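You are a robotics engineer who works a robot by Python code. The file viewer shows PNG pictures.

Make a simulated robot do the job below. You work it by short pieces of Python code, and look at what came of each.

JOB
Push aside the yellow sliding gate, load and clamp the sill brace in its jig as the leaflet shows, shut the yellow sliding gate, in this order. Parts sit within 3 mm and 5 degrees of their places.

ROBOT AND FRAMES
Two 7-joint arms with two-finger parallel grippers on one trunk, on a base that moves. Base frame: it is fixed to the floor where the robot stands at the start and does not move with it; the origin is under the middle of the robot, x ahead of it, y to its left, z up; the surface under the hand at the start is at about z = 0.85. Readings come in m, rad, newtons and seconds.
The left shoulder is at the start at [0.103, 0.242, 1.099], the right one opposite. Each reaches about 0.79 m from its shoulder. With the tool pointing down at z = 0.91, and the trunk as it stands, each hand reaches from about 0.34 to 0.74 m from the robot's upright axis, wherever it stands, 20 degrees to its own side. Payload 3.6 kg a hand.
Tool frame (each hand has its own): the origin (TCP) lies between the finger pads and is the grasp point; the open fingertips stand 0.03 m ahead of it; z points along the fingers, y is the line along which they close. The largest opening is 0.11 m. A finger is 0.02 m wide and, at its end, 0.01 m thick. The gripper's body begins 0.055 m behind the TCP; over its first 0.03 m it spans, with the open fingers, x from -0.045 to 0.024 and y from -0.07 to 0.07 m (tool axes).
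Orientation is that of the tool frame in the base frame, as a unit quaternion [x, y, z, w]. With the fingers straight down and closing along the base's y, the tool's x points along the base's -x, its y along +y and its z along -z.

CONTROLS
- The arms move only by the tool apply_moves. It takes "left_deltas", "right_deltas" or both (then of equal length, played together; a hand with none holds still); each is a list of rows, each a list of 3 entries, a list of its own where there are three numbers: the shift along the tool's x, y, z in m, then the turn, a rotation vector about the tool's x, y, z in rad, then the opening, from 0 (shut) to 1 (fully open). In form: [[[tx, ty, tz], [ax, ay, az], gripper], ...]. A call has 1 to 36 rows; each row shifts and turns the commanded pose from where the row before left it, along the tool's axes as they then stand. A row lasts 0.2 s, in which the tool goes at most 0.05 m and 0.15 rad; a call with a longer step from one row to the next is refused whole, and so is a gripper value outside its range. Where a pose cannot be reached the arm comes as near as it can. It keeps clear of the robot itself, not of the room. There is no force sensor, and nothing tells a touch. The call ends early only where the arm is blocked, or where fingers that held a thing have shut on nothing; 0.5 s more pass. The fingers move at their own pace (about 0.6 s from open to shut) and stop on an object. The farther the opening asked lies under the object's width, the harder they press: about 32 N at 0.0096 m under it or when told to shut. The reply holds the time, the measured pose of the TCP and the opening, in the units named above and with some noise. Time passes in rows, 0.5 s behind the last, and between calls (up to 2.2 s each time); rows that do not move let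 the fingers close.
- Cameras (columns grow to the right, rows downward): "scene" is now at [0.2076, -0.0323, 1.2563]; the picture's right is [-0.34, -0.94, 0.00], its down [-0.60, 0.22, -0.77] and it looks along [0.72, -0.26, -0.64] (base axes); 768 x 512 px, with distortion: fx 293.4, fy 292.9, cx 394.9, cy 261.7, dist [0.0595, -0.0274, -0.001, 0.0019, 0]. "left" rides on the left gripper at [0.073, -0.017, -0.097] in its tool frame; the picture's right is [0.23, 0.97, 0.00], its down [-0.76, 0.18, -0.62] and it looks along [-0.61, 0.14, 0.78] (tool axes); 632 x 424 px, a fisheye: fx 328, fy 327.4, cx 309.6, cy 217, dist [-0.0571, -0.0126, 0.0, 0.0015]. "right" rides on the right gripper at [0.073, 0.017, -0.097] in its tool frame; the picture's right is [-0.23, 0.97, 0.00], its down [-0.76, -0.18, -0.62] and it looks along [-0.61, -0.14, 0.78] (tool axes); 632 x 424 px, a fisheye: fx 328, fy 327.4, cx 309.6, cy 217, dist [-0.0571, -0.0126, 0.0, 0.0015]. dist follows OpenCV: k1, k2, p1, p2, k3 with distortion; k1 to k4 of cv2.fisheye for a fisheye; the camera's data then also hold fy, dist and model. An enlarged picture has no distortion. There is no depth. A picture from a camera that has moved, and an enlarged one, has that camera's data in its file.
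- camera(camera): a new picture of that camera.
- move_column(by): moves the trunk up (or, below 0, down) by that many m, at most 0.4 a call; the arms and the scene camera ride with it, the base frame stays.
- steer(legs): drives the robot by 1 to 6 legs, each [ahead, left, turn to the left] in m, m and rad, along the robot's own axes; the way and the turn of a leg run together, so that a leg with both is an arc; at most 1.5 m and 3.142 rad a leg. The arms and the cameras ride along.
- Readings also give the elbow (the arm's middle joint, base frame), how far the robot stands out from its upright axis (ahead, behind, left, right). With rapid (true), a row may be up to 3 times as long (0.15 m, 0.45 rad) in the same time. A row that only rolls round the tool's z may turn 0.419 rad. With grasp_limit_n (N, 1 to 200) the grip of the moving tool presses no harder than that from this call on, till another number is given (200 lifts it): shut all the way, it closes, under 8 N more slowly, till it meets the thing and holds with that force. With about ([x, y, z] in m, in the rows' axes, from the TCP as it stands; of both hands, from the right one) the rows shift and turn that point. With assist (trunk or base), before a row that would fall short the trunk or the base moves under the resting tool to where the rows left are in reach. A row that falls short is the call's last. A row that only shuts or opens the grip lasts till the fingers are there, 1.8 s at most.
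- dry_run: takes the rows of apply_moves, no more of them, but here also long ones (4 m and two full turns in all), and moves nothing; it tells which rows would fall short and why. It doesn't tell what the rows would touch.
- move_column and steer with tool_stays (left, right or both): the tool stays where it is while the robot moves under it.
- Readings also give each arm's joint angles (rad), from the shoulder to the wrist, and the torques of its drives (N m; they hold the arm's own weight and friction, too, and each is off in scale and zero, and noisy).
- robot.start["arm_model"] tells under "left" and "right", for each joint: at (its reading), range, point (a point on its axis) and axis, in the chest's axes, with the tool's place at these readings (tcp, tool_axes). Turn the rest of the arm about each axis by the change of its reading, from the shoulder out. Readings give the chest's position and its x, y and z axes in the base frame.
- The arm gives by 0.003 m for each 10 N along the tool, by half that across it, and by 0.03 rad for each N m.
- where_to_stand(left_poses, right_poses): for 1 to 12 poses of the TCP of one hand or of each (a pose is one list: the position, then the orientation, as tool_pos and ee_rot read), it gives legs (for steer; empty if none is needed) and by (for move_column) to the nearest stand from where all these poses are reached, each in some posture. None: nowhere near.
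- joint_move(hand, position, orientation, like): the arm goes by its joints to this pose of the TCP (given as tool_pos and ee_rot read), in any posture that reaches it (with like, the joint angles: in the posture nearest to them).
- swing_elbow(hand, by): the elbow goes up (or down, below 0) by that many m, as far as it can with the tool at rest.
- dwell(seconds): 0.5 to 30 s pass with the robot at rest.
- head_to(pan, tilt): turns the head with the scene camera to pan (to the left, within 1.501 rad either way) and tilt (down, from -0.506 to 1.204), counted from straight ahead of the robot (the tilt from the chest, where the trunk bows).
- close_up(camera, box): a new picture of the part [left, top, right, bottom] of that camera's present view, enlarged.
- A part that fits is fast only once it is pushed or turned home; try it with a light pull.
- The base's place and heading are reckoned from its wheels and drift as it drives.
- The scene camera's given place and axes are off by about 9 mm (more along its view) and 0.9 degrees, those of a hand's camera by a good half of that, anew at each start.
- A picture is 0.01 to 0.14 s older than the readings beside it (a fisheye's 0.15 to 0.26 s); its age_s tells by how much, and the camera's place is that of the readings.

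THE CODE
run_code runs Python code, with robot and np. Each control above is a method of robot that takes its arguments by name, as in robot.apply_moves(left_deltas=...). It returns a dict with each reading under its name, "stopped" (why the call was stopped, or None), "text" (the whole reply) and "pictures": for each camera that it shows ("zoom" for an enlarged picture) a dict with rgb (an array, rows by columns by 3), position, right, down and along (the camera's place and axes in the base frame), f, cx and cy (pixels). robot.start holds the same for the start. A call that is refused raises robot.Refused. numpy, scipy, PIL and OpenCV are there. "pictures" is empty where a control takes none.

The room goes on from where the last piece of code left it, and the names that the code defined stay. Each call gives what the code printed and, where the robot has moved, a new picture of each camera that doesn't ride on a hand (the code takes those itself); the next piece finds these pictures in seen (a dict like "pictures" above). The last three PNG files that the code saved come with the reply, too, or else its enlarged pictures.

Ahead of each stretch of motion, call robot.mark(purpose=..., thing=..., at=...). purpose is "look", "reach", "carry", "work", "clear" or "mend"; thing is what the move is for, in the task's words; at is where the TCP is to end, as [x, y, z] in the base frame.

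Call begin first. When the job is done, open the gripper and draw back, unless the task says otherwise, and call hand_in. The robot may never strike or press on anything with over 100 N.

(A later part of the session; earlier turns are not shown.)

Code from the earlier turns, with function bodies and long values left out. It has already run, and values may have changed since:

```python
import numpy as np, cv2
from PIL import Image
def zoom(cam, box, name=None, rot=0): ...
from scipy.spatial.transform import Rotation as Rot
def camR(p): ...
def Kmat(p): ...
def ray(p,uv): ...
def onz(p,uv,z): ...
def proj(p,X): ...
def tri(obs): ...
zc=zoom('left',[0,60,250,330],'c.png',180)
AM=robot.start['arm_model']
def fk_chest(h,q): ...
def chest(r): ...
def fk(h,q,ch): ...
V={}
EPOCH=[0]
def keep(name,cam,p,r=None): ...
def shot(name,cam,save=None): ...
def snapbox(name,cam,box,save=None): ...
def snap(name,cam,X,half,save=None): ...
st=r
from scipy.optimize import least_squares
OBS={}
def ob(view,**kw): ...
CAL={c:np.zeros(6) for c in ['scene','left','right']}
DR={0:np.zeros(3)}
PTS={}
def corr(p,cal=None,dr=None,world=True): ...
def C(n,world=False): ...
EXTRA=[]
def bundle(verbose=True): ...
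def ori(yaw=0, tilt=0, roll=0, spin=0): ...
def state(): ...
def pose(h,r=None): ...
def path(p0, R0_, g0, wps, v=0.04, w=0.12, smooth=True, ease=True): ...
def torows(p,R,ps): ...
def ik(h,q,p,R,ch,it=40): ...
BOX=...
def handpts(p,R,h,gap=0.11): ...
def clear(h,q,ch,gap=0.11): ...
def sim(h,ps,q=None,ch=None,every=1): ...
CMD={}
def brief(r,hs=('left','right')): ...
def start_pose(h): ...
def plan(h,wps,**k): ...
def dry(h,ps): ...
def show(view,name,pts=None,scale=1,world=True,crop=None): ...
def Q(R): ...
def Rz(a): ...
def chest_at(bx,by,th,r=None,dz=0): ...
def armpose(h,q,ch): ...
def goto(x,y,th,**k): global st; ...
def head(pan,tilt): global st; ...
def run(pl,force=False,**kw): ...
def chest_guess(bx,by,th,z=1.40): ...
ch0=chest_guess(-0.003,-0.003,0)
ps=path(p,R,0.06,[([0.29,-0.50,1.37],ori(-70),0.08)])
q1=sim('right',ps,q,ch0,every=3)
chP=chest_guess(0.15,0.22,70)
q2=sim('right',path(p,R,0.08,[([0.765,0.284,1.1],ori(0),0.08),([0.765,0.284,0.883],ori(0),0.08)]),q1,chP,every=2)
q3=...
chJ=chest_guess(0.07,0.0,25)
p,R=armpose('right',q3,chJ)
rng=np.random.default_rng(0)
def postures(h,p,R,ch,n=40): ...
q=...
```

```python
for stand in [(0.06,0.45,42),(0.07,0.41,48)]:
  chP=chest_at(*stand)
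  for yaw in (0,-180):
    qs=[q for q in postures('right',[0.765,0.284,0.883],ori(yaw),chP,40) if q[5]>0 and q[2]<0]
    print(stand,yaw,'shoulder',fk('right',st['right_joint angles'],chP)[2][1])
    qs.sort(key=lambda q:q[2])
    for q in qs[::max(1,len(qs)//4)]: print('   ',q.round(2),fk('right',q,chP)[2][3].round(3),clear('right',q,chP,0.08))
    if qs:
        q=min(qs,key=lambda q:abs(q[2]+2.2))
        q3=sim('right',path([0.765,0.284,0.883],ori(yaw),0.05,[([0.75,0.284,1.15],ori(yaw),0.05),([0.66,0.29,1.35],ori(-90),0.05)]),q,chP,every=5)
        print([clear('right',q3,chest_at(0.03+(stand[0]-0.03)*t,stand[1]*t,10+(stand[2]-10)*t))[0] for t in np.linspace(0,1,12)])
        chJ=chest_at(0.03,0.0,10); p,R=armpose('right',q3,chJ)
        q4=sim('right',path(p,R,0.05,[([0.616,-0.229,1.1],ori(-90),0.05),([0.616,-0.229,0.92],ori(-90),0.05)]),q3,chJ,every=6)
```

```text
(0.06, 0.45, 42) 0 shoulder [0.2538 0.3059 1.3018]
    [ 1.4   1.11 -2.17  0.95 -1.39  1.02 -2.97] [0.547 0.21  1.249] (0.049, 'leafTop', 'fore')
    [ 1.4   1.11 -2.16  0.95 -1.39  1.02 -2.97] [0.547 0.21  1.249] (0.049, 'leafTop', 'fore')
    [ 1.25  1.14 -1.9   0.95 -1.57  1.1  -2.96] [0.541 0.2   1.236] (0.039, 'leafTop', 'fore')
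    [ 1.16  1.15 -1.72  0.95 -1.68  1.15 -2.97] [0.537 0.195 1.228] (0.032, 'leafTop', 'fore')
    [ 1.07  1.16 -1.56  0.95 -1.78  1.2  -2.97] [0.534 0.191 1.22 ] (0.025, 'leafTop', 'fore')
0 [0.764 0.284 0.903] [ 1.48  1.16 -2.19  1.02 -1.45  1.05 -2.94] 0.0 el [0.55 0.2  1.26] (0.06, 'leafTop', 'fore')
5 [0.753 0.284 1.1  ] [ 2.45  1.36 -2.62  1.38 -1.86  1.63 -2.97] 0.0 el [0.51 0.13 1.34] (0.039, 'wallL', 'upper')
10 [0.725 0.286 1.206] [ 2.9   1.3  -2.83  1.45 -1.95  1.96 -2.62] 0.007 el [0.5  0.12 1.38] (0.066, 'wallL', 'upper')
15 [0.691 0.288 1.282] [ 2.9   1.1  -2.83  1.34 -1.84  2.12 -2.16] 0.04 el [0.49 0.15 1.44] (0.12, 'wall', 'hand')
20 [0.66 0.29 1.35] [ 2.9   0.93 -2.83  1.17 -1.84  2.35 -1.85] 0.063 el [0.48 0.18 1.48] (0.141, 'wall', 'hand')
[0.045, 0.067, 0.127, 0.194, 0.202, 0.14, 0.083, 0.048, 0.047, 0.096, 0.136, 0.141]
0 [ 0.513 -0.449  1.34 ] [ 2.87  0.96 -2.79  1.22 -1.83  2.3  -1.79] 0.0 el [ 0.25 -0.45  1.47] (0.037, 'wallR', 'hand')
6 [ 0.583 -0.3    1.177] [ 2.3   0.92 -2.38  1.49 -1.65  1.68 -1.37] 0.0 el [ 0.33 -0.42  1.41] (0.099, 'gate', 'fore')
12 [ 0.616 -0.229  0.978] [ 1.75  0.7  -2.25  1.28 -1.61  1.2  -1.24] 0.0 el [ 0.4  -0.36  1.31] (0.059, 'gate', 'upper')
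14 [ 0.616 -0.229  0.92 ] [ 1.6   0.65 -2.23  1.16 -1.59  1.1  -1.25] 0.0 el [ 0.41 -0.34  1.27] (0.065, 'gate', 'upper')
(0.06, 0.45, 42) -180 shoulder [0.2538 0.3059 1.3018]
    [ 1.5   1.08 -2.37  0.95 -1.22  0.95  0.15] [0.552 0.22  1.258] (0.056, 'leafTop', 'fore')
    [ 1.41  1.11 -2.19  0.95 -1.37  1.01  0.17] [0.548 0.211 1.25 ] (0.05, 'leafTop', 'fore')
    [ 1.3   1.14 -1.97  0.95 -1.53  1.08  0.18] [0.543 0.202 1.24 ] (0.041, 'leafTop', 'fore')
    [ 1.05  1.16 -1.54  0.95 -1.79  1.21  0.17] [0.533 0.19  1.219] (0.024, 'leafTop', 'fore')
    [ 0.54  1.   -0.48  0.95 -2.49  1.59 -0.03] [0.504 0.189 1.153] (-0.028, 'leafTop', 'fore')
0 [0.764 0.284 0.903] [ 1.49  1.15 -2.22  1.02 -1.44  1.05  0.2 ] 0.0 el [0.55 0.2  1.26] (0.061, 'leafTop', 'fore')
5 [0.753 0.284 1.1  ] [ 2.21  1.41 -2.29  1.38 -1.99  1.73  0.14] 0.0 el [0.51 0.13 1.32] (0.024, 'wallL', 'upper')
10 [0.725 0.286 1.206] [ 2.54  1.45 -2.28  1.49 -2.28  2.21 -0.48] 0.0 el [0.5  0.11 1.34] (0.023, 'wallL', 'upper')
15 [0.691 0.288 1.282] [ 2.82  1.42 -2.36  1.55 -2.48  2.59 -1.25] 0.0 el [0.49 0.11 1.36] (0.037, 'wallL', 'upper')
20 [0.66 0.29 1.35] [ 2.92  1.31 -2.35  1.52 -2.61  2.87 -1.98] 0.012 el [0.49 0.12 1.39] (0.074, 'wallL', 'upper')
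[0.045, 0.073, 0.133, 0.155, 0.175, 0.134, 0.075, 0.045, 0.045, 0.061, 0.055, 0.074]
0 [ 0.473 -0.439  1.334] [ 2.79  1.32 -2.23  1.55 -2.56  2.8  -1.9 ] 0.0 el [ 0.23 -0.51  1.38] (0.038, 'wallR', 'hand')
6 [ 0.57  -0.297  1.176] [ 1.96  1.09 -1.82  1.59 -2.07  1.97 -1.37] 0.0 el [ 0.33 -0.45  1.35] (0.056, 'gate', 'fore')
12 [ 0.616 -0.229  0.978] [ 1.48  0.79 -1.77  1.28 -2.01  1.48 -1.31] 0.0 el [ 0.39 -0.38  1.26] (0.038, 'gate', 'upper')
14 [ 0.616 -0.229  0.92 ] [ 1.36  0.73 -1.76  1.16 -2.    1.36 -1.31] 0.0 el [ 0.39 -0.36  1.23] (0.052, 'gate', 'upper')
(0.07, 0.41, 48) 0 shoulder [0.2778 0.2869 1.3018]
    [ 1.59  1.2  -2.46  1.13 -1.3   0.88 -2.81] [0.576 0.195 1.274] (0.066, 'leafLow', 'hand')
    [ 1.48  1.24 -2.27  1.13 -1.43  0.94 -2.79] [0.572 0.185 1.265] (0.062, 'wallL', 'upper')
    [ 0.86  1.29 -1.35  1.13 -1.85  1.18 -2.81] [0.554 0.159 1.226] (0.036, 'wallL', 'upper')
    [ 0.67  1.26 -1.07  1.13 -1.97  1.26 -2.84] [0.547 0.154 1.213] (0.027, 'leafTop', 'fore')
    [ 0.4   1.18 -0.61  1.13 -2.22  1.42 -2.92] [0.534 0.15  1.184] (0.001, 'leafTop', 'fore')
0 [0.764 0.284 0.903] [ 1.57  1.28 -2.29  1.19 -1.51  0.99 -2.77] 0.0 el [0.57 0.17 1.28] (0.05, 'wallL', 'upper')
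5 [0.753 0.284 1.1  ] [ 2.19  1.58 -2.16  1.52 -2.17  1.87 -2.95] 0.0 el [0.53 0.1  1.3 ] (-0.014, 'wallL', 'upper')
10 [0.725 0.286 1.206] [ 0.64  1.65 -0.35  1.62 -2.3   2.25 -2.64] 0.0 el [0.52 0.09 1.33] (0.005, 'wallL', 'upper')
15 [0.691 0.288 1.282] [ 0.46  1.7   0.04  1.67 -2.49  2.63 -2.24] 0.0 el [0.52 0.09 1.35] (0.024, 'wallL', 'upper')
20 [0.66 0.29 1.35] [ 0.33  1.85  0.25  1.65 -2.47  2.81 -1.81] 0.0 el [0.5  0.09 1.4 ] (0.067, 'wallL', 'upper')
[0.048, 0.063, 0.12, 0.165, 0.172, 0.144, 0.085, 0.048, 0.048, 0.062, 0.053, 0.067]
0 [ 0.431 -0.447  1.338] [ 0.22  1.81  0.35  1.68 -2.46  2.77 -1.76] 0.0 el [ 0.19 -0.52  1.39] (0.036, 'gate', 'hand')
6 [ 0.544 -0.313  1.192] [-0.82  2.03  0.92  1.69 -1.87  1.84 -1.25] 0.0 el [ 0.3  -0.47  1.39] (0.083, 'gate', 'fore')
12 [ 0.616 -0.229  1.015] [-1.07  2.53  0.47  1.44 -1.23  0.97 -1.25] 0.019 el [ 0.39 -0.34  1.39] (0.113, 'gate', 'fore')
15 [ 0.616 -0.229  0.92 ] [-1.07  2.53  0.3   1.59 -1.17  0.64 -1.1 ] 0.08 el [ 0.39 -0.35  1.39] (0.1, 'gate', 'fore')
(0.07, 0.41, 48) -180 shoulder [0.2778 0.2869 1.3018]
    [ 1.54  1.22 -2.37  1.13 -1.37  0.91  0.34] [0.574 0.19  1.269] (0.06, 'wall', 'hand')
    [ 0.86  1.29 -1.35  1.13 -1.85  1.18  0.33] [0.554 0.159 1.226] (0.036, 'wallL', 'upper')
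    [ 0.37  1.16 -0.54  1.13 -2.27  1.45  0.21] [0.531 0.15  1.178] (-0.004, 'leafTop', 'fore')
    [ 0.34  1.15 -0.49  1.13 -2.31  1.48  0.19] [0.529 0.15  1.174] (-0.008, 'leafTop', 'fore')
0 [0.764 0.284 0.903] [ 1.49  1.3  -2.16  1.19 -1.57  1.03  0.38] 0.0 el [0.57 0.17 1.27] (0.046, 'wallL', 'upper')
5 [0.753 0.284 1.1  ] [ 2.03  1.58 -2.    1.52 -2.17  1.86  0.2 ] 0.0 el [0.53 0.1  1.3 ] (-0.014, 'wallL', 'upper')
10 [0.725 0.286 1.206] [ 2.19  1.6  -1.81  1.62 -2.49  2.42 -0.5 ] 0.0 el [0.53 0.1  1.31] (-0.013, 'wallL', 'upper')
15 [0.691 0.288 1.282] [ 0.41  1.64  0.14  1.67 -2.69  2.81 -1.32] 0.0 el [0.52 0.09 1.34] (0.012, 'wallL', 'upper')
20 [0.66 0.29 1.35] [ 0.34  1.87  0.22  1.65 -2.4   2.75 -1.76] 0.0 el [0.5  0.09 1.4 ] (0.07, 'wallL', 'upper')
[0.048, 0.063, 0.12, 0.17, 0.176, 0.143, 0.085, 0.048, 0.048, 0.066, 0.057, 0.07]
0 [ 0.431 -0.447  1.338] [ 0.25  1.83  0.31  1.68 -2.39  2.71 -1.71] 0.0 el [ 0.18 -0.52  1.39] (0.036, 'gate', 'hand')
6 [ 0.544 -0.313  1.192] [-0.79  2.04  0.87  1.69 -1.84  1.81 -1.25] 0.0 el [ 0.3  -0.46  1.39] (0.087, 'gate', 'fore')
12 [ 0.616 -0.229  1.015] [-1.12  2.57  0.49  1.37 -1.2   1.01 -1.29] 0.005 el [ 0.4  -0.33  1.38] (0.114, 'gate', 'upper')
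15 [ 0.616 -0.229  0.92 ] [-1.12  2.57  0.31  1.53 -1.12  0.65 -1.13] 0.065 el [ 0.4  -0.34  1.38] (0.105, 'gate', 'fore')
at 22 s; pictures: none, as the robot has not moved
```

```python
def ik(h,q,p,R,ch,it=40):
    q=np.array(q,float); lim=np.array(AM[h]['range'])
    for _ in range(it):
        a,A,pts,axs=fk(h,q,ch)
        e=np.r_[p-a,0.3*cv2.Rodrigues(R@A.T)[0].ravel()]
        if np.linalg.norm(e)<3e-4: break
        J=np.vstack([np.cross(axs,a-pts).T,0.3*axs.T])
        for k in range(3):
            dq=J.T@np.linalg.solve(J@J.T+1e-4*np.eye(6),e); dq*=min(1,0.2/max(abs(dq).max(),1e-9))
            bad=((q<=lim[:,0]+.011)&(dq<0))|((q>=lim[:,1]-.011)&(dq>0))
            if not bad.any(): break
            J[:,bad]=0
        q=np.clip(q+dq,lim[:,0]+.01,lim[:,1]-.01)
    return q,np.linalg.norm(e)
_AX={h:[np.array(a)/np.linalg.norm(a) for a in AM[h]['axis']] for h in AM}; _PT={h:np.array(AM[h]['point']) for h in AM}
_TA={h:Rot.from_matrix(np.array(AM[h]['tool_axes']).T).as_matrix() for h in AM}
def fk_chest(h,q):
    m=AM[h]; R=np.eye(3); t=np.zeros(3); pts=[]; axs=[]
    for i in range(7):
        a=_AX[h][i]; p=_PT[h][i]; pts.append(R@p+t); axs.append(R@a)
        Ri=cv2.Rodrigues(a*(q[i]-m['at'][i]))[0]; t=R@(p-Ri@p)+t; R=R@Ri
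    return R@np.array(m['tcp'])+t, R@_TA[h], np.array(pts), np.array(axs)
def simq(h,ps,q,ch):
    lim=np.array(AM[h]['range']); worst=(9,); jm=np.ones(7)*9; em=0; q2m=0
    for p,R,g in ps:
        q,e=ik(h,q,p,R,ch); worst=min(worst,clear(h,q,ch,g)); jm=np.minimum(jm,np.minimum(q-lim[:,0],lim[:,1]-q)); em=max(em,e); q2m=max(q2m,q[1])
    return q,f'clear {worst} jm {jm.round(2)} e {em:.3f} q2max {q2m:.2f} end {q.round(2)}'
def chest_guess(bx,by,th,z):
    Z=Rz(np.radians(th)); k=np.clip((z-1.303)/0.1,0,1)
    return np.array([bx,by,z])+Z@[0.026*(1-k)+0.003*k,0.003,0],Z@Rot.from_rotvec([0,0.0636*(1-k),0]).as_matrix()
tip=np.array([0.765,0.284,0.856])
for stand,tilt in [((0.06,0.43,45,1.38),15),((0.06,0.43,45,1.38),22),((0.075,0.39,50,1.38),12),((0.075,0.39,50,1.40),18),((0.075,0.39,42,1.38),20),((0.10,0.33,55,1.42),15),((0.10,0.33,48,1.42),20)]:
    ch=chest_guess(*stand); R=ori(1,tilt); g=tip-0.03*R[:,2]
    for q3_ in (-2.3,-1.9):
        q,e=ik('right',[1.3,1.1,q3_,0.95,-1.3,0.9,-2.8],g,R,ch)
        print(stand,tilt,q.round(2),round(e,3),clear('right',q,ch,0.08))
        ps=path(g,R,0.05,[([0.75,0.284,1.12],R,0.05),([0.69,0.284,1.36],ori(-40,tilt),0.05)])
        print('     ',simq('right',ps,q,ch)[1])
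```

```text
(0.06, 0.43, 45, 1.38) 15 [ 1.22  1.02 -2.33  0.99 -1.43  0.45 -2.45] 0.0 (0.033, 'leafLow', 'hand')
      clear (0.037, 'leafLow', 'hand') jm [0.27 0.99 0.01 0.75 0.13 0.24 0.43] e 0.000 q2max 1.58 end [ 2.7   1.42 -2.28  1.71 -2.73  2.62 -2.57]
(0.06, 0.43, 45, 1.38) 15 [ 1.12  1.06 -2.12  0.99 -1.6   0.53 -2.44] 0.0 (0.033, 'leafLow', 'hand')
      clear (0.037, 'leafLow', 'hand') jm [0.49 0.99 0.34 0.75 0.01 0.14 0.34] e 0.000 q2max 1.58 end [ 2.48  1.44 -2.02  1.71 -2.85  2.72 -2.67]
(0.06, 0.43, 45, 1.38) 22 [ 1.3   1.01 -2.5   1.12 -1.97  0.3  -1.76] 0.0 (0.022, 'leafLow', 'hand')
      clear (0.024, 'leafLow', 'hand') jm [0.24 0.94 0.01 0.65 0.01 0.23 0.44] e 0.000 q2max 1.62 end [ 2.72  1.42 -2.32  1.79 -2.84  2.63 -2.55]
(0.06, 0.43, 45, 1.38) 22 [ 1.16  1.08 -2.21  1.12 -2.05  0.42 -1.91] 0.0 (0.022, 'leafLow', 'hand')
      clear (0.024, 'leafLow', 'hand') jm [0.24 0.95 0.25 0.65 0.01 0.23 0.44] e 0.000 q2max 1.61 end [ 2.73  1.42 -2.32  1.79 -2.84  2.63 -2.55]
(0.075, 0.39, 50, 1.38) 12 [ 1.27  1.08 -2.38  1.11 -1.49  0.47 -2.32] 0.0 (0.038, 'leafLow', 'hand')
      clear (0.027, 'wallL', 'upper') jm [0.01 0.89 0.01 0.67 0.01 0.04 0.36] e 0.002 q2max 1.67 end [ 2.96  1.48 -2.48  1.78 -2.85  2.82 -2.63]
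(0.075, 0.39, 50, 1.38) 12 [ 1.15  1.13 -2.15  1.11 -1.66  0.56 -2.32] 0.0 (0.038, 'leafLow', 'hand')
      clear (0.038, 'wallL', 'upper') jm [0.01 0.91 0.09 0.67 0.01 0.04 0.36] e 0.002 q2max 1.65 end [ 2.96  1.48 -2.48  1.78 -2.85  2.82 -2.63]
(0.075, 0.39, 50, 1.4) 18 [ 1.24  1.   -2.52  1.1  -1.78  0.29 -1.83] 0.0 (0.029, 'leafLow', 'hand')
      clear (0.031, 'leafLow', 'hand') jm [0.01 0.88 0.01 0.6  0.01 0.15 0.5 ] e 0.002 q2max 1.68 end [ 2.95  1.49 -2.56  1.86 -2.85  2.71 -2.49]
(0.075, 0.39, 50, 1.4) 18 [ 1.1   1.07 -2.22  1.11 -1.92  0.42 -1.92] 0.0 (0.029, 'leafLow', 'hand')
      clear (0.031, 'leafLow', 'hand') jm [0.01 0.9  0.01 0.6  0.01 0.15 0.5 ] e 0.002 q2max 1.66 end [ 2.95  1.49 -2.56  1.86 -2.85  2.71 -2.49]
(0.075, 0.39, 42, 1.38) 20 [ 1.34  0.88 -2.5   1.11 -1.88  0.39 -1.83] 0.0 (0.026, 'leafLow', 'hand')
      clear (0.027, 'leafLow', 'hand') jm [0.21 1.22 0.01 0.68 0.58 0.69 0.76] e 0.000 q2max 1.34 end [ 2.76  1.15 -2.53  1.76 -2.26  2.18 -2.1 ]
(0.075, 0.39, 42, 1.38) 20 [ 1.22  0.95 -2.24  1.11 -2.01  0.52 -1.94] 0.0 (0.026, 'leafLow', 'hand')
      clear (0.027, 'leafLow', 'hand') jm [0.41 1.17 0.24 0.68 0.38 0.49 0.71] e 0.000 q2max 1.39 end [ 2.56  1.23 -2.25  1.76 -2.48  2.37 -2.23]
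(0.1, 0.33, 55, 1.42) 15 [ 1.22  0.96 -2.54  1.14 -1.81  0.3  -1.66] 0.0 (0.033, 'leafLow', 'hand')
      clear (0.037, 'leafLow', 'hand') jm [0.01 0.87 0.01 0.51 0.01 0.08 0.64] e 0.004 q2max 1.69 end [ 2.96  1.54 -2.56  1.97 -2.85  2.78 -2.36]
(0.1, 0.33, 55, 1.42) 15 [ 1.08  1.04 -2.24  1.14 -1.95  0.44 -1.77] 0.0 (0.033, 'leafLow', 'hand')
      clear (0.037, 'leafLow', 'hand') jm [0.01 0.89 0.01 0.51 0.01 0.08 0.64] e 0.004 q2max 1.67 end [ 2.96  1.54 -2.56  1.97 -2.85  2.78 -2.36]
(0.1, 0.33, 48, 1.42) 20 [ 1.22  0.81 -2.53  1.09 -2.09  0.37 -1.44] 0.0 (0.026, 'leafLow', 'hand')
      clear (0.027, 'leafLow', 'hand') jm [0.3  1.19 0.01 0.55 0.5  0.64 1.01] e 0.000 q2max 1.38 end [ 2.67  1.24 -2.49  1.92 -2.34  2.22 -1.9 ]
(0.1, 0.33, 48, 1.42) 20 [ 1.11  0.89 -2.25  1.09 -2.18  0.49 -1.61] 0.0 (0.026, 'leafLow', 'hand')
      clear (0.027, 'leafLow', 'hand') jm [0.48 1.15 0.2  0.55 0.37 0.49 0.97] e 0.000 q2max 1.42 end [ 2.48  1.29 -2.25  1.92 -2.49  2.37 -2.  ]
at 22 s; pictures: none, as the robot has not moved
```

```python
robot.mark(purpose="reach", thing="sill brace channel", at=[0.755,0.284,0.885])
r=robot.move_column(by=0.08); st=r; CMD.clear(); brief(r); print(r['chest axes'],r['stands out'])
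P=(0.07,0.39,42); chP=chest_at(*P); Rc=ori(1,17); g=tip-0.03*Rc[:,2]
q,e=ik('right',[1.3,1.0,-2.25,0.95,-1.8,0.6,-2.2],g,Rc,chP); print(q,e)
for yaw in (0,-20,-40):
    qh,t=simq('right',path(g,Rc,0.05,[([0.75,0.284,1.12],Rc,0.05),([0.68,0.30,1.37],ori(yaw,17),0.05)]),q,chP); print(t)
    q0=np.array(st['right_joint angles'])
    for t in np.linspace(0,1,6):
        qq=q0+(qh-q0)*t; f=fk('right',qq,chest(st)); print('  ',f[0],f[2][3],clear('right',qq,chest(st),0.06))
```

```text
t 23.4 stopped None base [-0.0031, -0.0028, -0.009] chest [0.0111, 0.0002, 1.3836]
left [0.2494, 0.1479, 1.6096] [-0.004, 0.998, -0.01, 0.059] gap 0.1099 
  q [2.896, 0.531, -1.808, 1.559, -1.538, 2.519, -3.012] 
  tq [7.25, -1.7, 3.32, -4.44, -0.01, -0.06, -0.01] elbow [0.1121, 0.3756, 1.656]
right [0.3547, -0.4804, 1.2541] [0.0, 0.97, -0.001, 0.243] gap 0.0603 
  q [0.393, 2.129, -0.616, 2.152, -1.593, 0.784, -3.0] 
  tq [7.13, 16.16, 6.23, -2.25, -0.03, -0.29, -0.09] elbow [-0.0016, -0.5154, 1.5305]
[[0.9996, 0.0, -0.0295], [0.0, 1.0, 0.0001], [0.0295, -0.0001, 0.9996]] [0.378, 0.271, 0.446, 0.585]
[ 1.2261  0.9455 -2.2371  1.0553 -1.7987  0.5174 -2.1442] 1.8566642517126853e-05
clear (0.033, 'leafLow', 'hand') jm [0.33 1.11 0.2  0.65 0.51 0.64 0.2 ] e 0.000 q2max 1.45 end [ 2.63  1.35 -2.2   1.84 -2.35  2.23 -2.8 ]
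   [ 0.3545 -0.4806  1.2562] [-0.001  -0.515   1.5328] (0.06, 'gate', 'hand')
   [ 0.3373 -0.5101  1.2435] [-0.0308 -0.5376  1.4653] (0.042, 'rack', 'upper')
   [ 0.3467 -0.5026  1.2309] [-0.0143 -0.5507  1.4073] (0.029, 'rack', 'upper')
   [ 0.3711 -0.4829  1.2446] [ 0.0302 -0.5548  1.3834] (0.025, 'rack', 'upper')
   [ 0.3901 -0.4728  1.2926] [ 0.0743 -0.5512  1.4017] (0.023, 'gate', 'hand')
   [ 0.3857 -0.4814  1.37  ] [ 0.0911 -0.5412  1.4518] (0.039, 'rack', 'upper')
clear (0.033, 'leafLow', 'hand') jm [0.34 1.14 0.2  0.67 0.48 0.57 0.51] e 0.000 q2max 1.42 end [ 2.63  1.29 -2.24  1.81 -2.39  2.3  -2.49]
   [ 0.3545 -0.4806  1.2562] [-0.001  -0.515   1.5328] (0.06, 'gate', 'hand')
   [ 0.3367 -0.5092  1.2371] [-0.0278 -0.539   1.4623] (0.041, 'rack', 'upper')
   [ 0.3475 -0.4985  1.2204] [-0.006  -0.552   1.4042] (0.028, 'rack', 'upper')
   [ 0.3731 -0.4772  1.2341] [ 0.0433 -0.5546  1.3844] (0.025, 'rack', 'upper')
   [ 0.3922 -0.469   1.2857] [ 0.089  -0.5481  1.41  ] (0.016, 'gate', 'hand')
   [ 0.3857 -0.4814  1.37  ] [ 0.1024 -0.5344  1.4681] (0.047, 'rack', 'upper')
clear (0.033, 'leafLow', 'hand') jm [0.35 1.17 0.21 0.69 0.47 0.5  0.65] e 0.000 q2max 1.40 end [ 2.62  1.21 -2.28  1.76 -2.39  2.36 -2.2 ]
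   [ 0.3545 -0.4806  1.2562] [-0.001  -0.515   1.5328] (0.06, 'gate', 'hand')
   [ 0.3363 -0.5092  1.2305] [-0.0245 -0.5405  1.4592] (0.04, 'rack', 'upper')
   [ 0.348  -0.4957  1.2095] [ 0.0027 -0.5531  1.4011] (0.027, 'rack', 'upper')
   [ 0.3745 -0.4729  1.2228] [ 0.057  -0.5537  1.3853] (0.022, 'gate', 'hand')
   [ 0.3938 -0.4664  1.2782] [ 0.1044 -0.544   1.4181] (0.008, 'gate', 'hand')
   [ 0.3857 -0.4814  1.37  ] [ 0.1152 -0.5259  1.4839] (0.058, 'rack', 'upper')
at 23 s; pictures: scene
```

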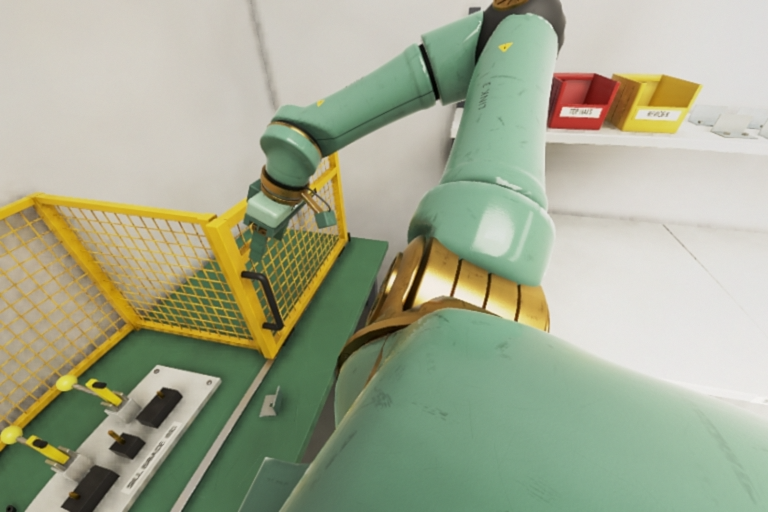

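```python
ps=plan('right',[([0.36,-0.47,1.36],ori(-25,20),0.07),([0.41,-0.46,1.39],ori(-42,17),0.08)])
q1,t=simq('right',ps,st['right_joint angles'],chest(st)); print(t)
def arc(b0,P,t):
    th=np.radians(P[2])-b0[2]; d=(Rz(-b0[2])@[P[0]-b0[0],P[1]-b0[1],0])[:2]
    Vm=lambda a: np.array([[np.sinc(a/np.pi),-(1-np.cos(a))/(a or 1)],[(1-np.cos(a))/(a or 1),np.sinc(a/np.pi)]])
    u=np.linalg.solve(Vm(th),d); w=Rz(b0[2])[:2,:2]@Vm(th*t)@u*t
    return b0[0]+w[0],b0[1]+w[1],np.degrees(b0[2]+th*t)
def drive_clear(P,q=None):
    q=st['right_joint angles'] if q is None else q
    return min(clear('right',q,chest_at(*arc(st['robot x, y, heading'],P,t)),0.08) for t in np.linspace(0,1,30))
print(drive_clear(P,q1),[np.round(arc(st['robot x, y, heading'],P,t),3) for t in (0.25,0.5,0.75,0.9)])
assert drive_clear(P,q1)[0]>0.03
r=run({'right':ps})
r=goto(*P)
head(-0.8,0.85)
shot('S8','scene'); shot('R8','right','a.png'); shot('L8','left','b.png');
```

```text
clear (0.059, 'gate', 'hand') jm [1.08 0.11 2.   0.36 1.27 1.52 0.05] e 0.000 q2max 2.46 end [-0.07  2.46 -0.    1.76 -1.32  1.34 -2.58]
(0.086, 'wallL', 'hand') [array([ 0.042,  0.089, 10.113]), array([ 0.07 ,  0.187, 20.742]), array([ 0.08 ,  0.288, 31.371]), array([ 0.076,  0.35 , 37.748])]
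t 25.6 stopped None base [-0.0031, -0.0028, -0.009] chest [0.0105, 0.0002, 1.3824]
right [0.4108, -0.4612, 1.3926] [0.355, 0.923, -0.052, 0.138] gap 0.0785 
  q [-0.077, 2.351, 0.105, 1.752, -1.485, 1.475, -2.571] 
  tq [12.04, 12.99, 5.76, -4.11, -0.22, -0.25, -0.11] elbow [0.0814, -0.4614, 1.5989]
  err mm [ 0.8 -1.2  2.6] deg [ 0.11 -0.05 -0.06]
["right joints allow a turn about the tool's z of: [5.585, -0.349]"]
t 28.8 stopped None base [0.0602, 0.3937, 0.73] chest [0.0681, 0.4058, 1.3823]
left [0.1473, 0.6724, 1.6104] [-0.362, 0.93, 0.016, 0.063] gap 0.1099 
  q [2.901, 0.527, -1.806, 1.559, -1.541, 2.519, -3.012] 
  tq [6.55, -1.18, 3.35, -4.41, 0.08, -0.04, -0.03] elbow [-0.1059, 0.7516, 1.6525]
right [0.6734, 0.3299, 1.3918] [0.0, 0.989, 0.001, 0.149] gap 0.0785 
  q [-0.075, 2.351, 0.105, 1.754, -1.485, 1.473, -2.571] 
  tq [11.77, 13.69, 5.35, -4.53, -0.19, -0.14, -0.1] elbow [0.4288, 0.1061, 1.5997]
[]
at 30 s; pictures: scene, a.png, b.png
```

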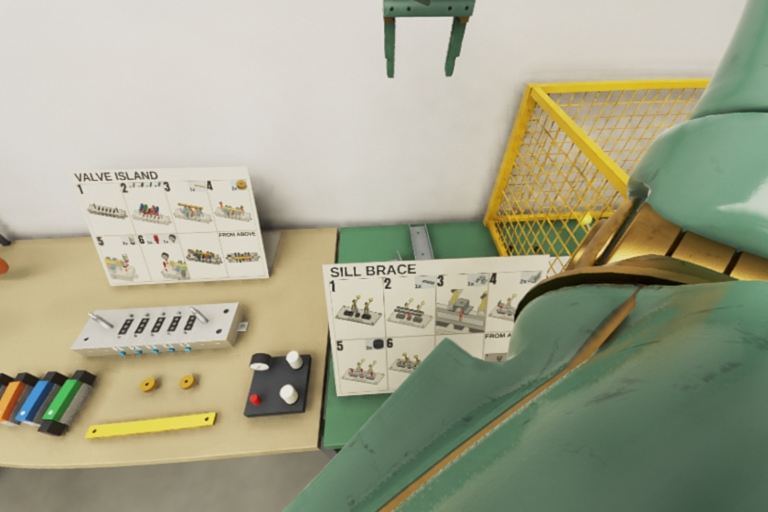

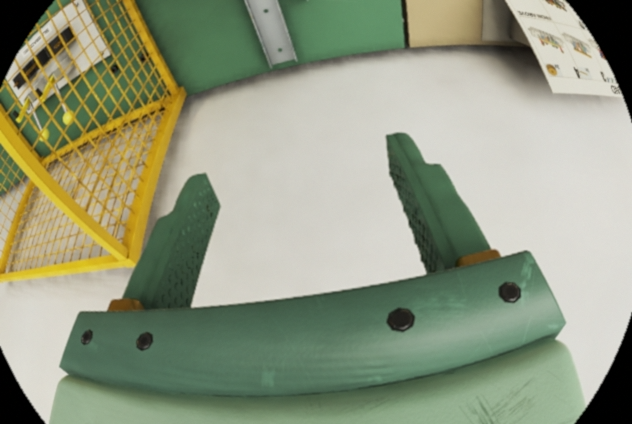

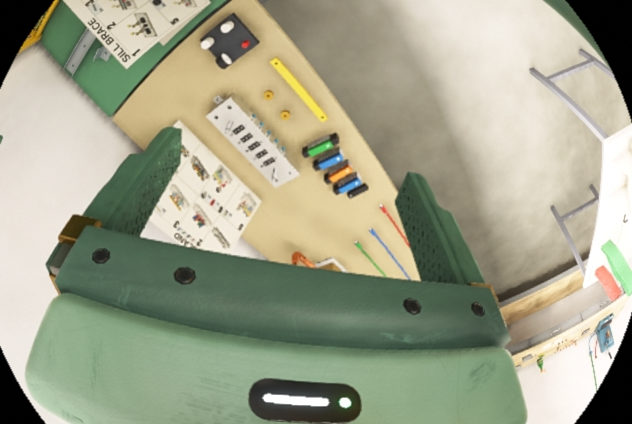

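```python
snapbox('R8chan','right',[225,0,315,80],'a.png')
snap('R8jig','right',[0.68,-0.2,0.9],0.11,'b.png')
snapbox('L8back','left',[55,10,135,90],'c.png')
snapbox('S8leaf','scene',[315,210,565,400])
chP=chest(st)
q,e=ik('right',[1.3,1.0,-2.25,0.95,-1.8,0.6,-2.2],g,Rc,chP); print(q,e)
Rh=ori(-12,-4); ph=np.array([0.67,0.30,1.22])
qh,t=simq('right',path(g,Rc,0.05,[([0.74,0.284,1.05],ori(1,10),0.05),(ph,Rh,0.05)]),q,chP); print(t)
q0=np.array(st['right_joint angles'])
for t in np.linspace(0,1,9):
    qq=q0+(qh-q0)*t; f=fk('right',qq,chest(st)); print('  ',f[0],f[2][3],clear('right',qq,chest(st),0.08))
```

```text
[ 1.202   0.9151 -2.1979  0.9745 -1.7047  0.5356 -2.2748] 1.793989378269698e-05
clear (0.033, 'leafLow', 'hand') jm [0.68 1.22 0.24 0.83 0.91 1.02 0.49] e 0.000 q2max 1.34 end [ 2.29  1.34 -2.31  1.68 -1.95  1.85 -2.51]
   [0.6724 0.3271 1.3935] [0.4285 0.1076 1.5996] (0.218, 'wallL', 'upper')
   [0.6844 0.231  1.3847] [0.4054 0.0447 1.5695] (0.143, 'wallL', 'hand')
   [0.6804 0.1709 1.3433] [0.394  0.0003 1.5223] (0.071, 'wallL', 'hand')
   [0.6718 0.1543 1.2873] [ 0.3971 -0.0222  1.4692] (0.05, 'wallL', 'hand')
   [0.6637 0.1747 1.2362] [ 0.4137 -0.0233  1.422 ] (0.017, 'wallL', 'hand')
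   [0.6577 0.2159 1.2024] [ 0.4397 -0.0075  1.3904] (0.045, 'wallL', 'hand')
   [0.655  0.2595 1.1895] [0.4683 0.0185 1.3804] (0.049, 'wallL', 'upper')
   [0.6583 0.2907 1.196 ] [0.4923 0.0466 1.3934] (0.061, 'wallL', 'upper')
   [0.67 0.3  1.22] [0.5049 0.0695 1.4258] (0.091, 'wallL', 'upper')
at 30 s; pictures: a.png, b.png, c.png
```

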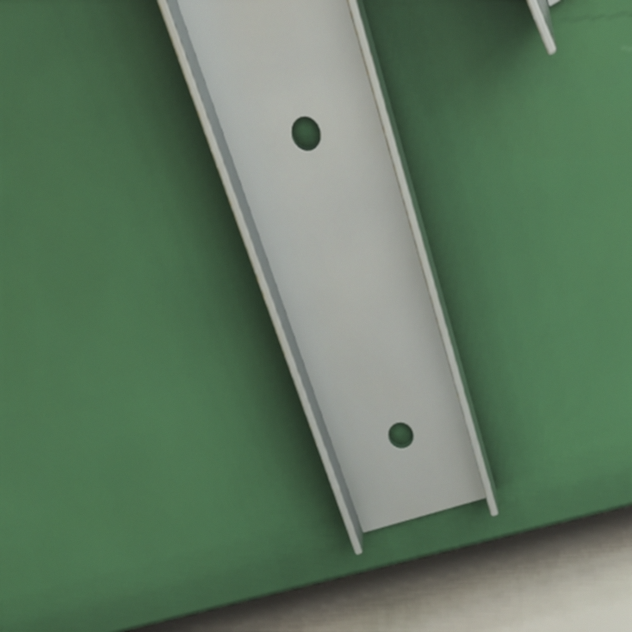

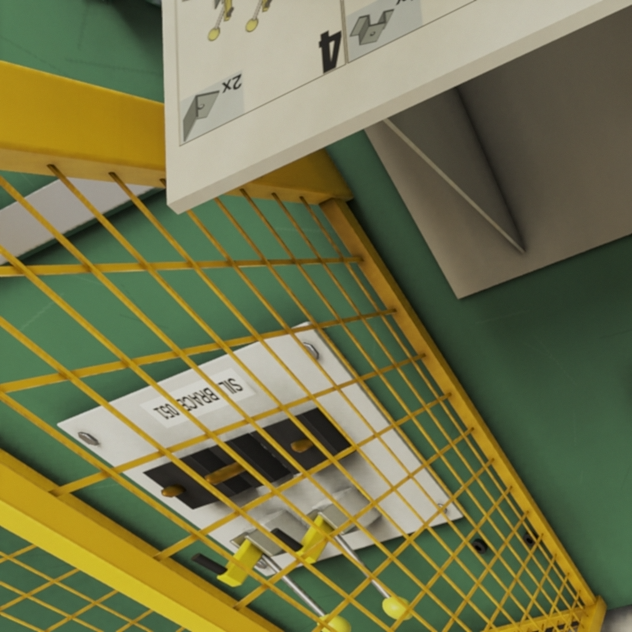

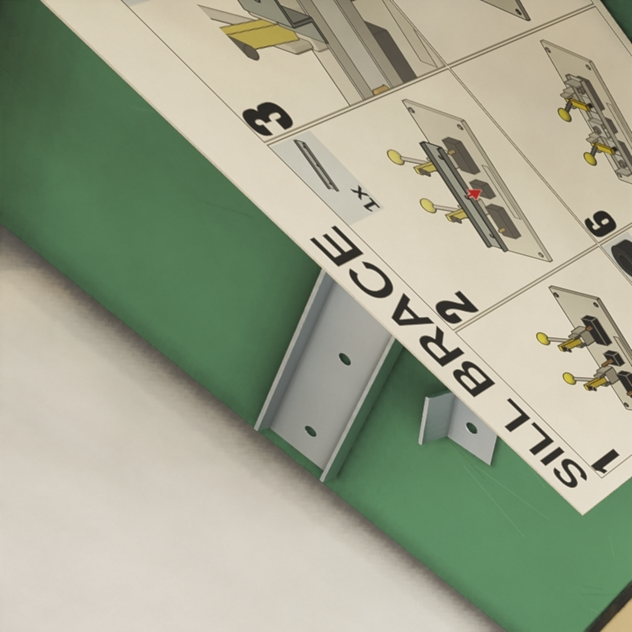

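```python
ob('R8chan',chM=(306,133),chF=(400.5,435),chFR=(359,552),chFL=(494,514),a2tf=(552,51))
ob('L8back',chM=(345,359),chF=(310.5,431),chFR=(257,429),chFL=(322,480),a2tf=(421,443),a2tn=(427,398),a2h=(471,428),ltl=(583,515))
ob('L3back',chM=(289.5,323),chF=(262.5,421),chFR=(221,456),chFL=(289,467),a2tf=(409,362),a2tn=(411,308),a2h=(433.5,302))
ob('R8jig',ltr=(167,205),bFL=(309,351),bFR=(86,439),ballL=(396,607),bu2=(477,546),cFR=(57,425),cBL=(462,518))
def bundle(verbose=True,only=None):
    names=sorted({k for v,k in OBS if sum(1 for a,b in OBS if b==k)>=2})
    eps=sorted({V[v]['epoch'] for v,k in OBS}-{0})
    for n in names:
        if n not in PTS: PTS[n]=tri([(C(v,True),uv) for (v,k),uv in OBS.items() if k==n])[0]
    views=sorted({v for v,k in OBS if k in names}); data=[]
    import re
    stn=sorted({re.match(r'[A-Z]\d+',v).group() for v in views})
    for v in views:
        p=V[v]; ks=[k for (a,k) in OBS if a==v and k in names]; R=camR(p)
        ds=np.array([R.T@ray(p,OBS[(v,k)])[1] for k in ks])
        dist=np.linalg.norm(np.array([PTS[k] for k in ks])-p['position'],axis=1)[:,None]
        data.append((v,p,R,[names.index(k) for k in ks],ds,np.hypot(1.0/p['f'],0.0002/dist),stn.index(re.match(r'[A-Z]\d+',v).group())))
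    cams=list(CAL); o1=18+3*len(eps); o2=o1+6*len(stn)
    def unpack(x):
        cal={c:x[6*i:6*i+6] for i,c in enumerate(cams)}; dr={0:np.zeros(3)}
        for i,e in enumerate(eps): dr[e]=x[18+3*i:21+3*i]
        return cal,dr,x[o1:o2].reshape(-1,6),x[o2:].reshape(-1,3)
    def res(x,rep=False):
        cal,dr,N,P=unpack(x); out=[]
        for v,p,R,idx,ds,sg,si in data:
            c=cal[p['cam']]+N[si]; pos=p['position']+R@c[:3]; Rr=R@cv2.Rodrigues(c[3:].copy())[0]
            d=dr[p['epoch']]; Z=cv2.Rodrigues(np.array([0,0,d[2]]))[0]; pos=Z@pos+[d[0],d[1],0]; Rr=Z@Rr
            e=(P[idx]-pos)@Rr; L=np.linalg.norm(e,axis=1)[:,None]; e=e/L-ds
            if rep and (only is None or p['epoch']==only): print(v,{names[i]:round(float(np.linalg.norm(a)*l[0]*1000),1) for i,a,l in zip(idx,e,L)})
            out.append((e/sg).ravel())
        for c in cams:
            s=1 if c=='scene' else 0.55
            out.append(cal[c]/(s*np.array([.005,.005,.008,.009,.009,.009])))
        out.append((N/np.array([.0005]*3+[.0015]*3)).ravel())
        for e in eps: out.append(dr[e]/np.array([.05,.05,.05]))
        PP=dict(zip(names,P))
        for f in EXTRA: out.append(np.atleast_1d(f(PP)))
        return np.concatenate(out)
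    x0=np.concatenate([CAL[c] for c in cams]+[DR.get(e,np.zeros(3)) for e in eps]+[np.zeros(6*len(stn))]+[PTS[n] for n in names])
    s=least_squares(res,x0,loss='soft_l1',f_scale=2,x_scale=0.001,max_nfev=25,ftol=1e-5)
    cal,dr,N,P=unpack(s.x); CAL.update({k:v.copy() for k,v in cal.items()}); DR.update(dr); PTS.update(dict(zip(names,P)))
    sd=np.sqrt(np.diag(np.linalg.inv(s.jac.T@s.jac)))
    if verbose: res(s.x,True)
    for i,c in enumerate(cams): print(c,CAL[c],'+-',sd[6*i:6*i+6])
    print(DR); print({a:(n*1000).round(1).tolist() for a,n in zip(stn,N) if np.abs(n/np.array([.0005]*3+[.0015]*3)).max()>1.5})
def loc(X):
    d=DR[EPOCH[0]]; X=PTS[X] if isinstance(X,str) else np.array(X); return Rz(-d[2])@(X-[d[0],d[1],0])
bundle(only=1)
for k in ['chM','chF','chFR','chFL','a2tf','a2tn','a2h','ltr','pinL','pinM','pinR','cFL','hfl']: print(k,PTS[k],loc(k))
print('leaf foot',onz(C('R8jig',True),(459,298),0.853))
for ph in ([0.67,0.33,1.32],[0.66,0.33,1.28]):
  qh,t=simq('right',path(g,Rc,0.05,[([0.74,0.284,1.05],ori(1,10),0.05),(ph,Rh,0.05)]),q,chP); print(t)
  print([clear('right',q0+(qh-q0)*t,chest(st),0.08) for t in np.linspace(0,1,11)])
```

```text
L8back {'chM': 0.5, 'chF': 0.2, 'chFR': 0.5, 'chFL': 0.6, 'a2tf': 0.4, 'a2tn': 1.0, 'a2h': 0.8}
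R8chan {'chM': 0.1, 'chF': 0.2, 'chFR': 0.1, 'chFL': 0.1, 'a2tf': 0.1}
R8jig {'ltr': 0.2, 'bFL': 0.6, 'bFR': 0.9, 'ballL': 0.7, 'bu2': 2.1, 'cFR': 1.0, 'cBL': 2.7}
scene [ 0.0078  0.0014 -0.0007 -0.0074  0.0043 -0.0014] +- [0.0021 0.0022 0.0015 0.003  0.0028 0.0023]
left [ 0.0052  0.0036 -0.0085 -0.0033  0.0053  0.011 ] +- [0.0023 0.0023 0.0022 0.0027 0.0027 0.0023]
right [ 0.0013 -0.0013  0.0044 -0.0039  0.01   -0.0001] +- [0.0017 0.0017 0.0016 0.0027 0.0023 0.0018]
{0: array([0., 0., 0.]), 1: array([0.0106, 0.0093, 0.0141])}
{}
chM [0.7734 0.2887 0.8498] [0.7667 0.2685 0.8498]
chF [0.8689 0.2921 0.8506] [0.8622 0.2706 0.8506]
chFR [0.8998 0.2668 0.8643] [0.8927 0.2449 0.8643]
chFL [0.8978 0.3198 0.8646] [0.8915 0.2979 0.8646]
a2tf [0.7589 0.3692 0.8858] [0.7533 0.3493 0.8858]
a2tn [0.7138 0.3565 0.8857] [0.708  0.3371 0.8857]
a2h [0.7313 0.3806 0.8503] [0.7259 0.3611 0.8503]
ltr [0.5215 0.1021 1.1136] [0.5121 0.0855 1.1136]
pinL [ 0.6192 -0.1312  0.9156] [ 0.6065 -0.1491  0.9156]
pinM [ 0.618  -0.227   0.9439] [ 0.604  -0.2449  0.9439]
pinR [ 0.62   -0.3239  0.9157] [ 0.6046 -0.3418  0.9157]
cFL [ 0.5479 -0.0506  0.8604] [ 0.5364 -0.0676  0.8604]
hfl [0.4204 0.0293 0.8483] [0.4101 0.0141 0.8483]
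leaf foot [0.5648 0.1051 0.853 ]
clear (0.033, 'leafLow', 'hand') jm [0.51 1.28 0.24 0.89 0.91 0.78 0.39] e 0.000 q2max 1.29 end [ 2.45  1.18 -2.29  1.57 -1.92  2.08 -2.61]
[(0.218, 'wallL', 'upper'), (0.161, 'wallL', 'hand'), (0.1, 'wallL', 'hand'), (0.065, 'wallL', 'hand'), (0.043, 'wallL', 'hand'), (0.045, 'wallL', 'hand'), (0.06, 'wallL', 'upper'), (0.054, 'wallL', 'upper'), (0.069, 'wallL', 'upper'), (0.099, 'wallL', 'upper'), (0.134, 'wallL', 'upper')]
clear (0.033, 'leafLow', 'hand') jm [0.58 1.27 0.24 0.84 0.92 0.88 0.49] e 0.000 q2max 1.29 end [ 2.39  1.24 -2.28  1.66 -1.92  1.98 -2.51]
[(0.218, 'wallL', 'upper'), (0.161, 'wallL', 'hand'), (0.101, 'wallL', 'hand'), (0.065, 'wallL', 'hand'), (0.043, 'wallL', 'hand'), (0.042, 'wallL', 'hand'), (0.065, 'wallL', 'upper'), (0.052, 'wallL', 'upper'), (0.061, 'wallL', 'upper'), (0.085, 'wallL', 'upper'), (0.118, 'wallL', 'upper')]
at 30 s; pictures: none, as the robot has not moved
```

```python
BOX['leafTop']=[[0.47,0.10,1.03],[0.535,0.53,1.118]]; BOX['leafMid']=[[0.42,0.10,0.94],[0.535,0.53,1.03]]; BOX['leafLow']=[[0.365,0.10,0.85],[0.57,0.53,0.94]]
_clear=clear
def clear(h,q,ch,gap=0.11):
    d=DR[EPOCH[0]]; Z=Rz(d[2]); return _clear(h,q,(Z@ch[0]+[d[0],d[1],0],Z@ch[1]),gap)
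tip=loc('chM')+[0,0,0.006]; g=tip-0.03*Rc[:,2]
q,e=ik('right',[1.3,1.0,-2.25,0.95,-1.8,0.6,-2.2],g,Rc,chP); ph=np.array([0.66,0.315,1.28])
qh,t=simq('right',path(g,Rc,0.05,[([0.74,0.27,1.05],ori(1,10),0.05),(ph,Rh,0.05)]),q,chP); print(t)
w=min(clear('right',q0+(qh-q0)*t,chest(st),0.08) for t in np.linspace(0,1,21)); print(w); assert w[0]>0.04
r=robot.joint_move(hand='right',position=ph.tolist(),orientation=Q(Rh),like=qh.tolist()); st=r; CMD.clear(); brief(r,['right']); print(r['text'].split('\n')[-2:])
shot('R9','right','a.png'); snap('R9chan','right',[0.76,0.30,0.86],0.16,'b.png');
```

```text
clear (0.057, 'wallL', 'upper') jm [0.58 1.22 0.25 0.83 0.87 0.83 0.45] e 0.000 q2max 1.34 end [ 2.39  1.29 -2.25  1.68 -1.98  2.03 -2.56]
(0.045, 'wallL', 'hand')
t 34.5 stopped None base [0.0603, 0.3934, 0.728] chest [0.0677, 0.4038, 1.3828]
right [0.6591, 0.3166, 1.28] [0.105, 0.994, 0.004, -0.037] gap 0.0785 
  q [2.353, 1.302, -2.204, 1.681, -2.0, 2.058, -2.56] 
  tq [13.97, -12.22, 6.77, -1.31, 0.15, -0.04, -0.04] elbow [0.5073, 0.0792, 1.4421]
['chest axes: [[0.7447, 0.6667, -0.0291], [-0.667, 0.7451, 0.0001], [0.0218, 0.0193, 0.9996]]', 'head pan, tilt: [-0.801, 0.852]']
at 34 s; pictures: scene, a.png, b.png
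```

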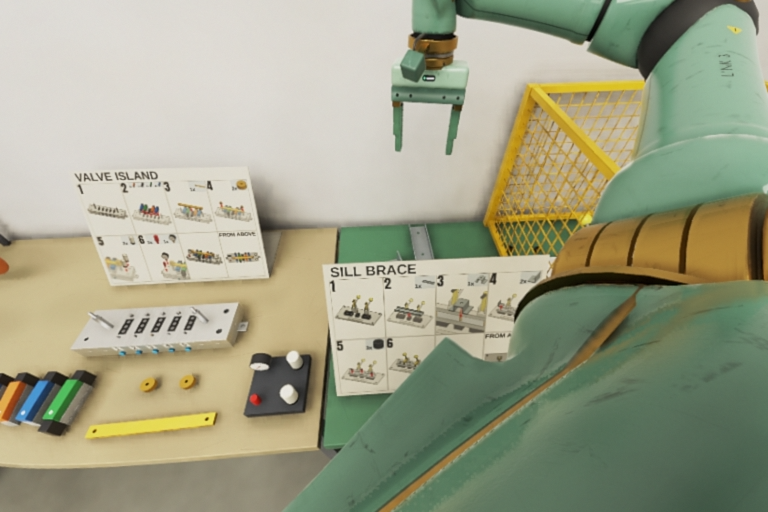

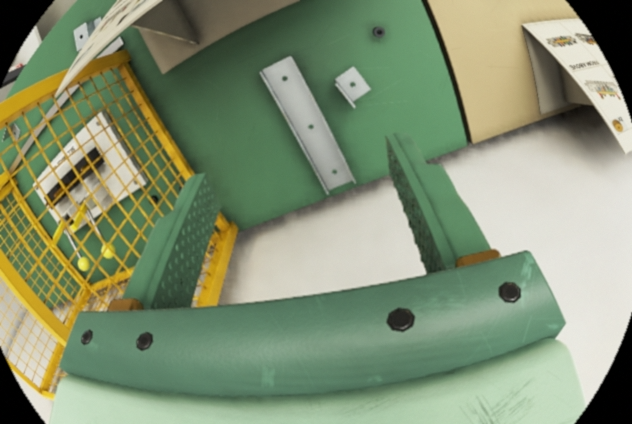

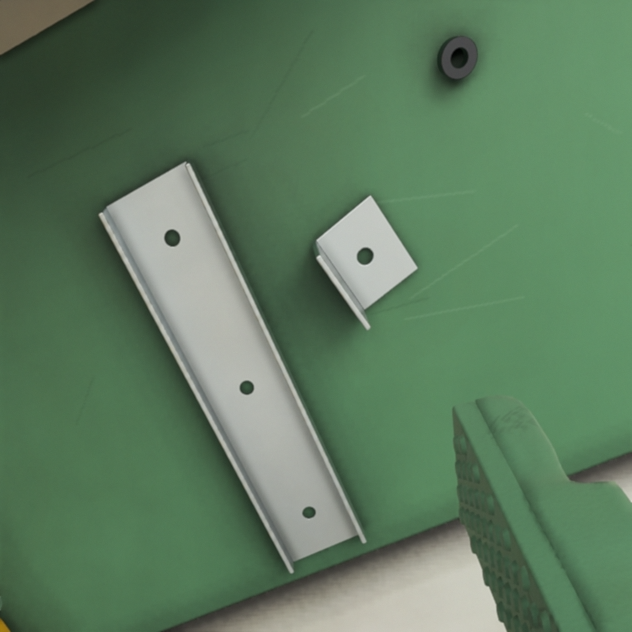

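```python
ob('R9chan',chN=(172.5,238),chM=(247,387.5),chF=(309,512.5),chFR=(291.5,572),chFL=(364,541),a2tf=(367.5,327),a2tn=(319,258),a2h=(365,256),bu3=(459,58),chNR=(101,214),chNL=(188,163),a2bn=(371,195),a2bf=(417,268))
snap('R9jig','right',loc([0.68,-0.2,0.9]),0.11)
p1=np.array([0.735,0.27,1.02]); R1=ori(1,7)
ps=plan('right',[(p1,R1,0.08)],v=0.035); print(simq('right',ps,st['right_joint angles'],chest(st))[1])
r=run({'right':ps}); print(clear('right',st['right_joint angles'],chest(st)))
shot('R10','right','a.png'); snap('R10chan','right',loc('chM')+[0.02,0.02,0],0.11,'b.png');
Image.fromarray(V['R9jig']['rgb']).save('c.png')
```

```text
clear (0.06, 'wallL', 'upper') jm [0.65 1.23 0.29 0.83 0.87 0.87 0.45] e 0.000 q2max 1.34 end [ 1.66  1.21 -2.26  1.38 -1.79  1.02 -2.53]
t 36.7 stopped None base [0.0603, 0.3934, 0.728] chest [0.0698, 0.4039, 1.381]
right [0.7355, 0.2677, 1.0189] [-0.008, 0.998, 0.0, 0.063] gap 0.0785 
  q [1.6, 1.244, -2.162, 1.395, -1.857, 1.059, -2.529] 
  tq [15.48, 0.71, 5.97, -0.96, -0.1, -0.1, -0.07] elbow [0.5282, 0.1059, 1.3651]
  err mm [ 0.5 -2.3 -1.1] deg [-0.05 -0.22 -0.08]
["right joints allow a turn about the tool's z of: [5.585, -0.349]"]
(0.049, 'wallL', 'upper')
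at 37 s; pictures: scene, a.png, b.png, c.png
```

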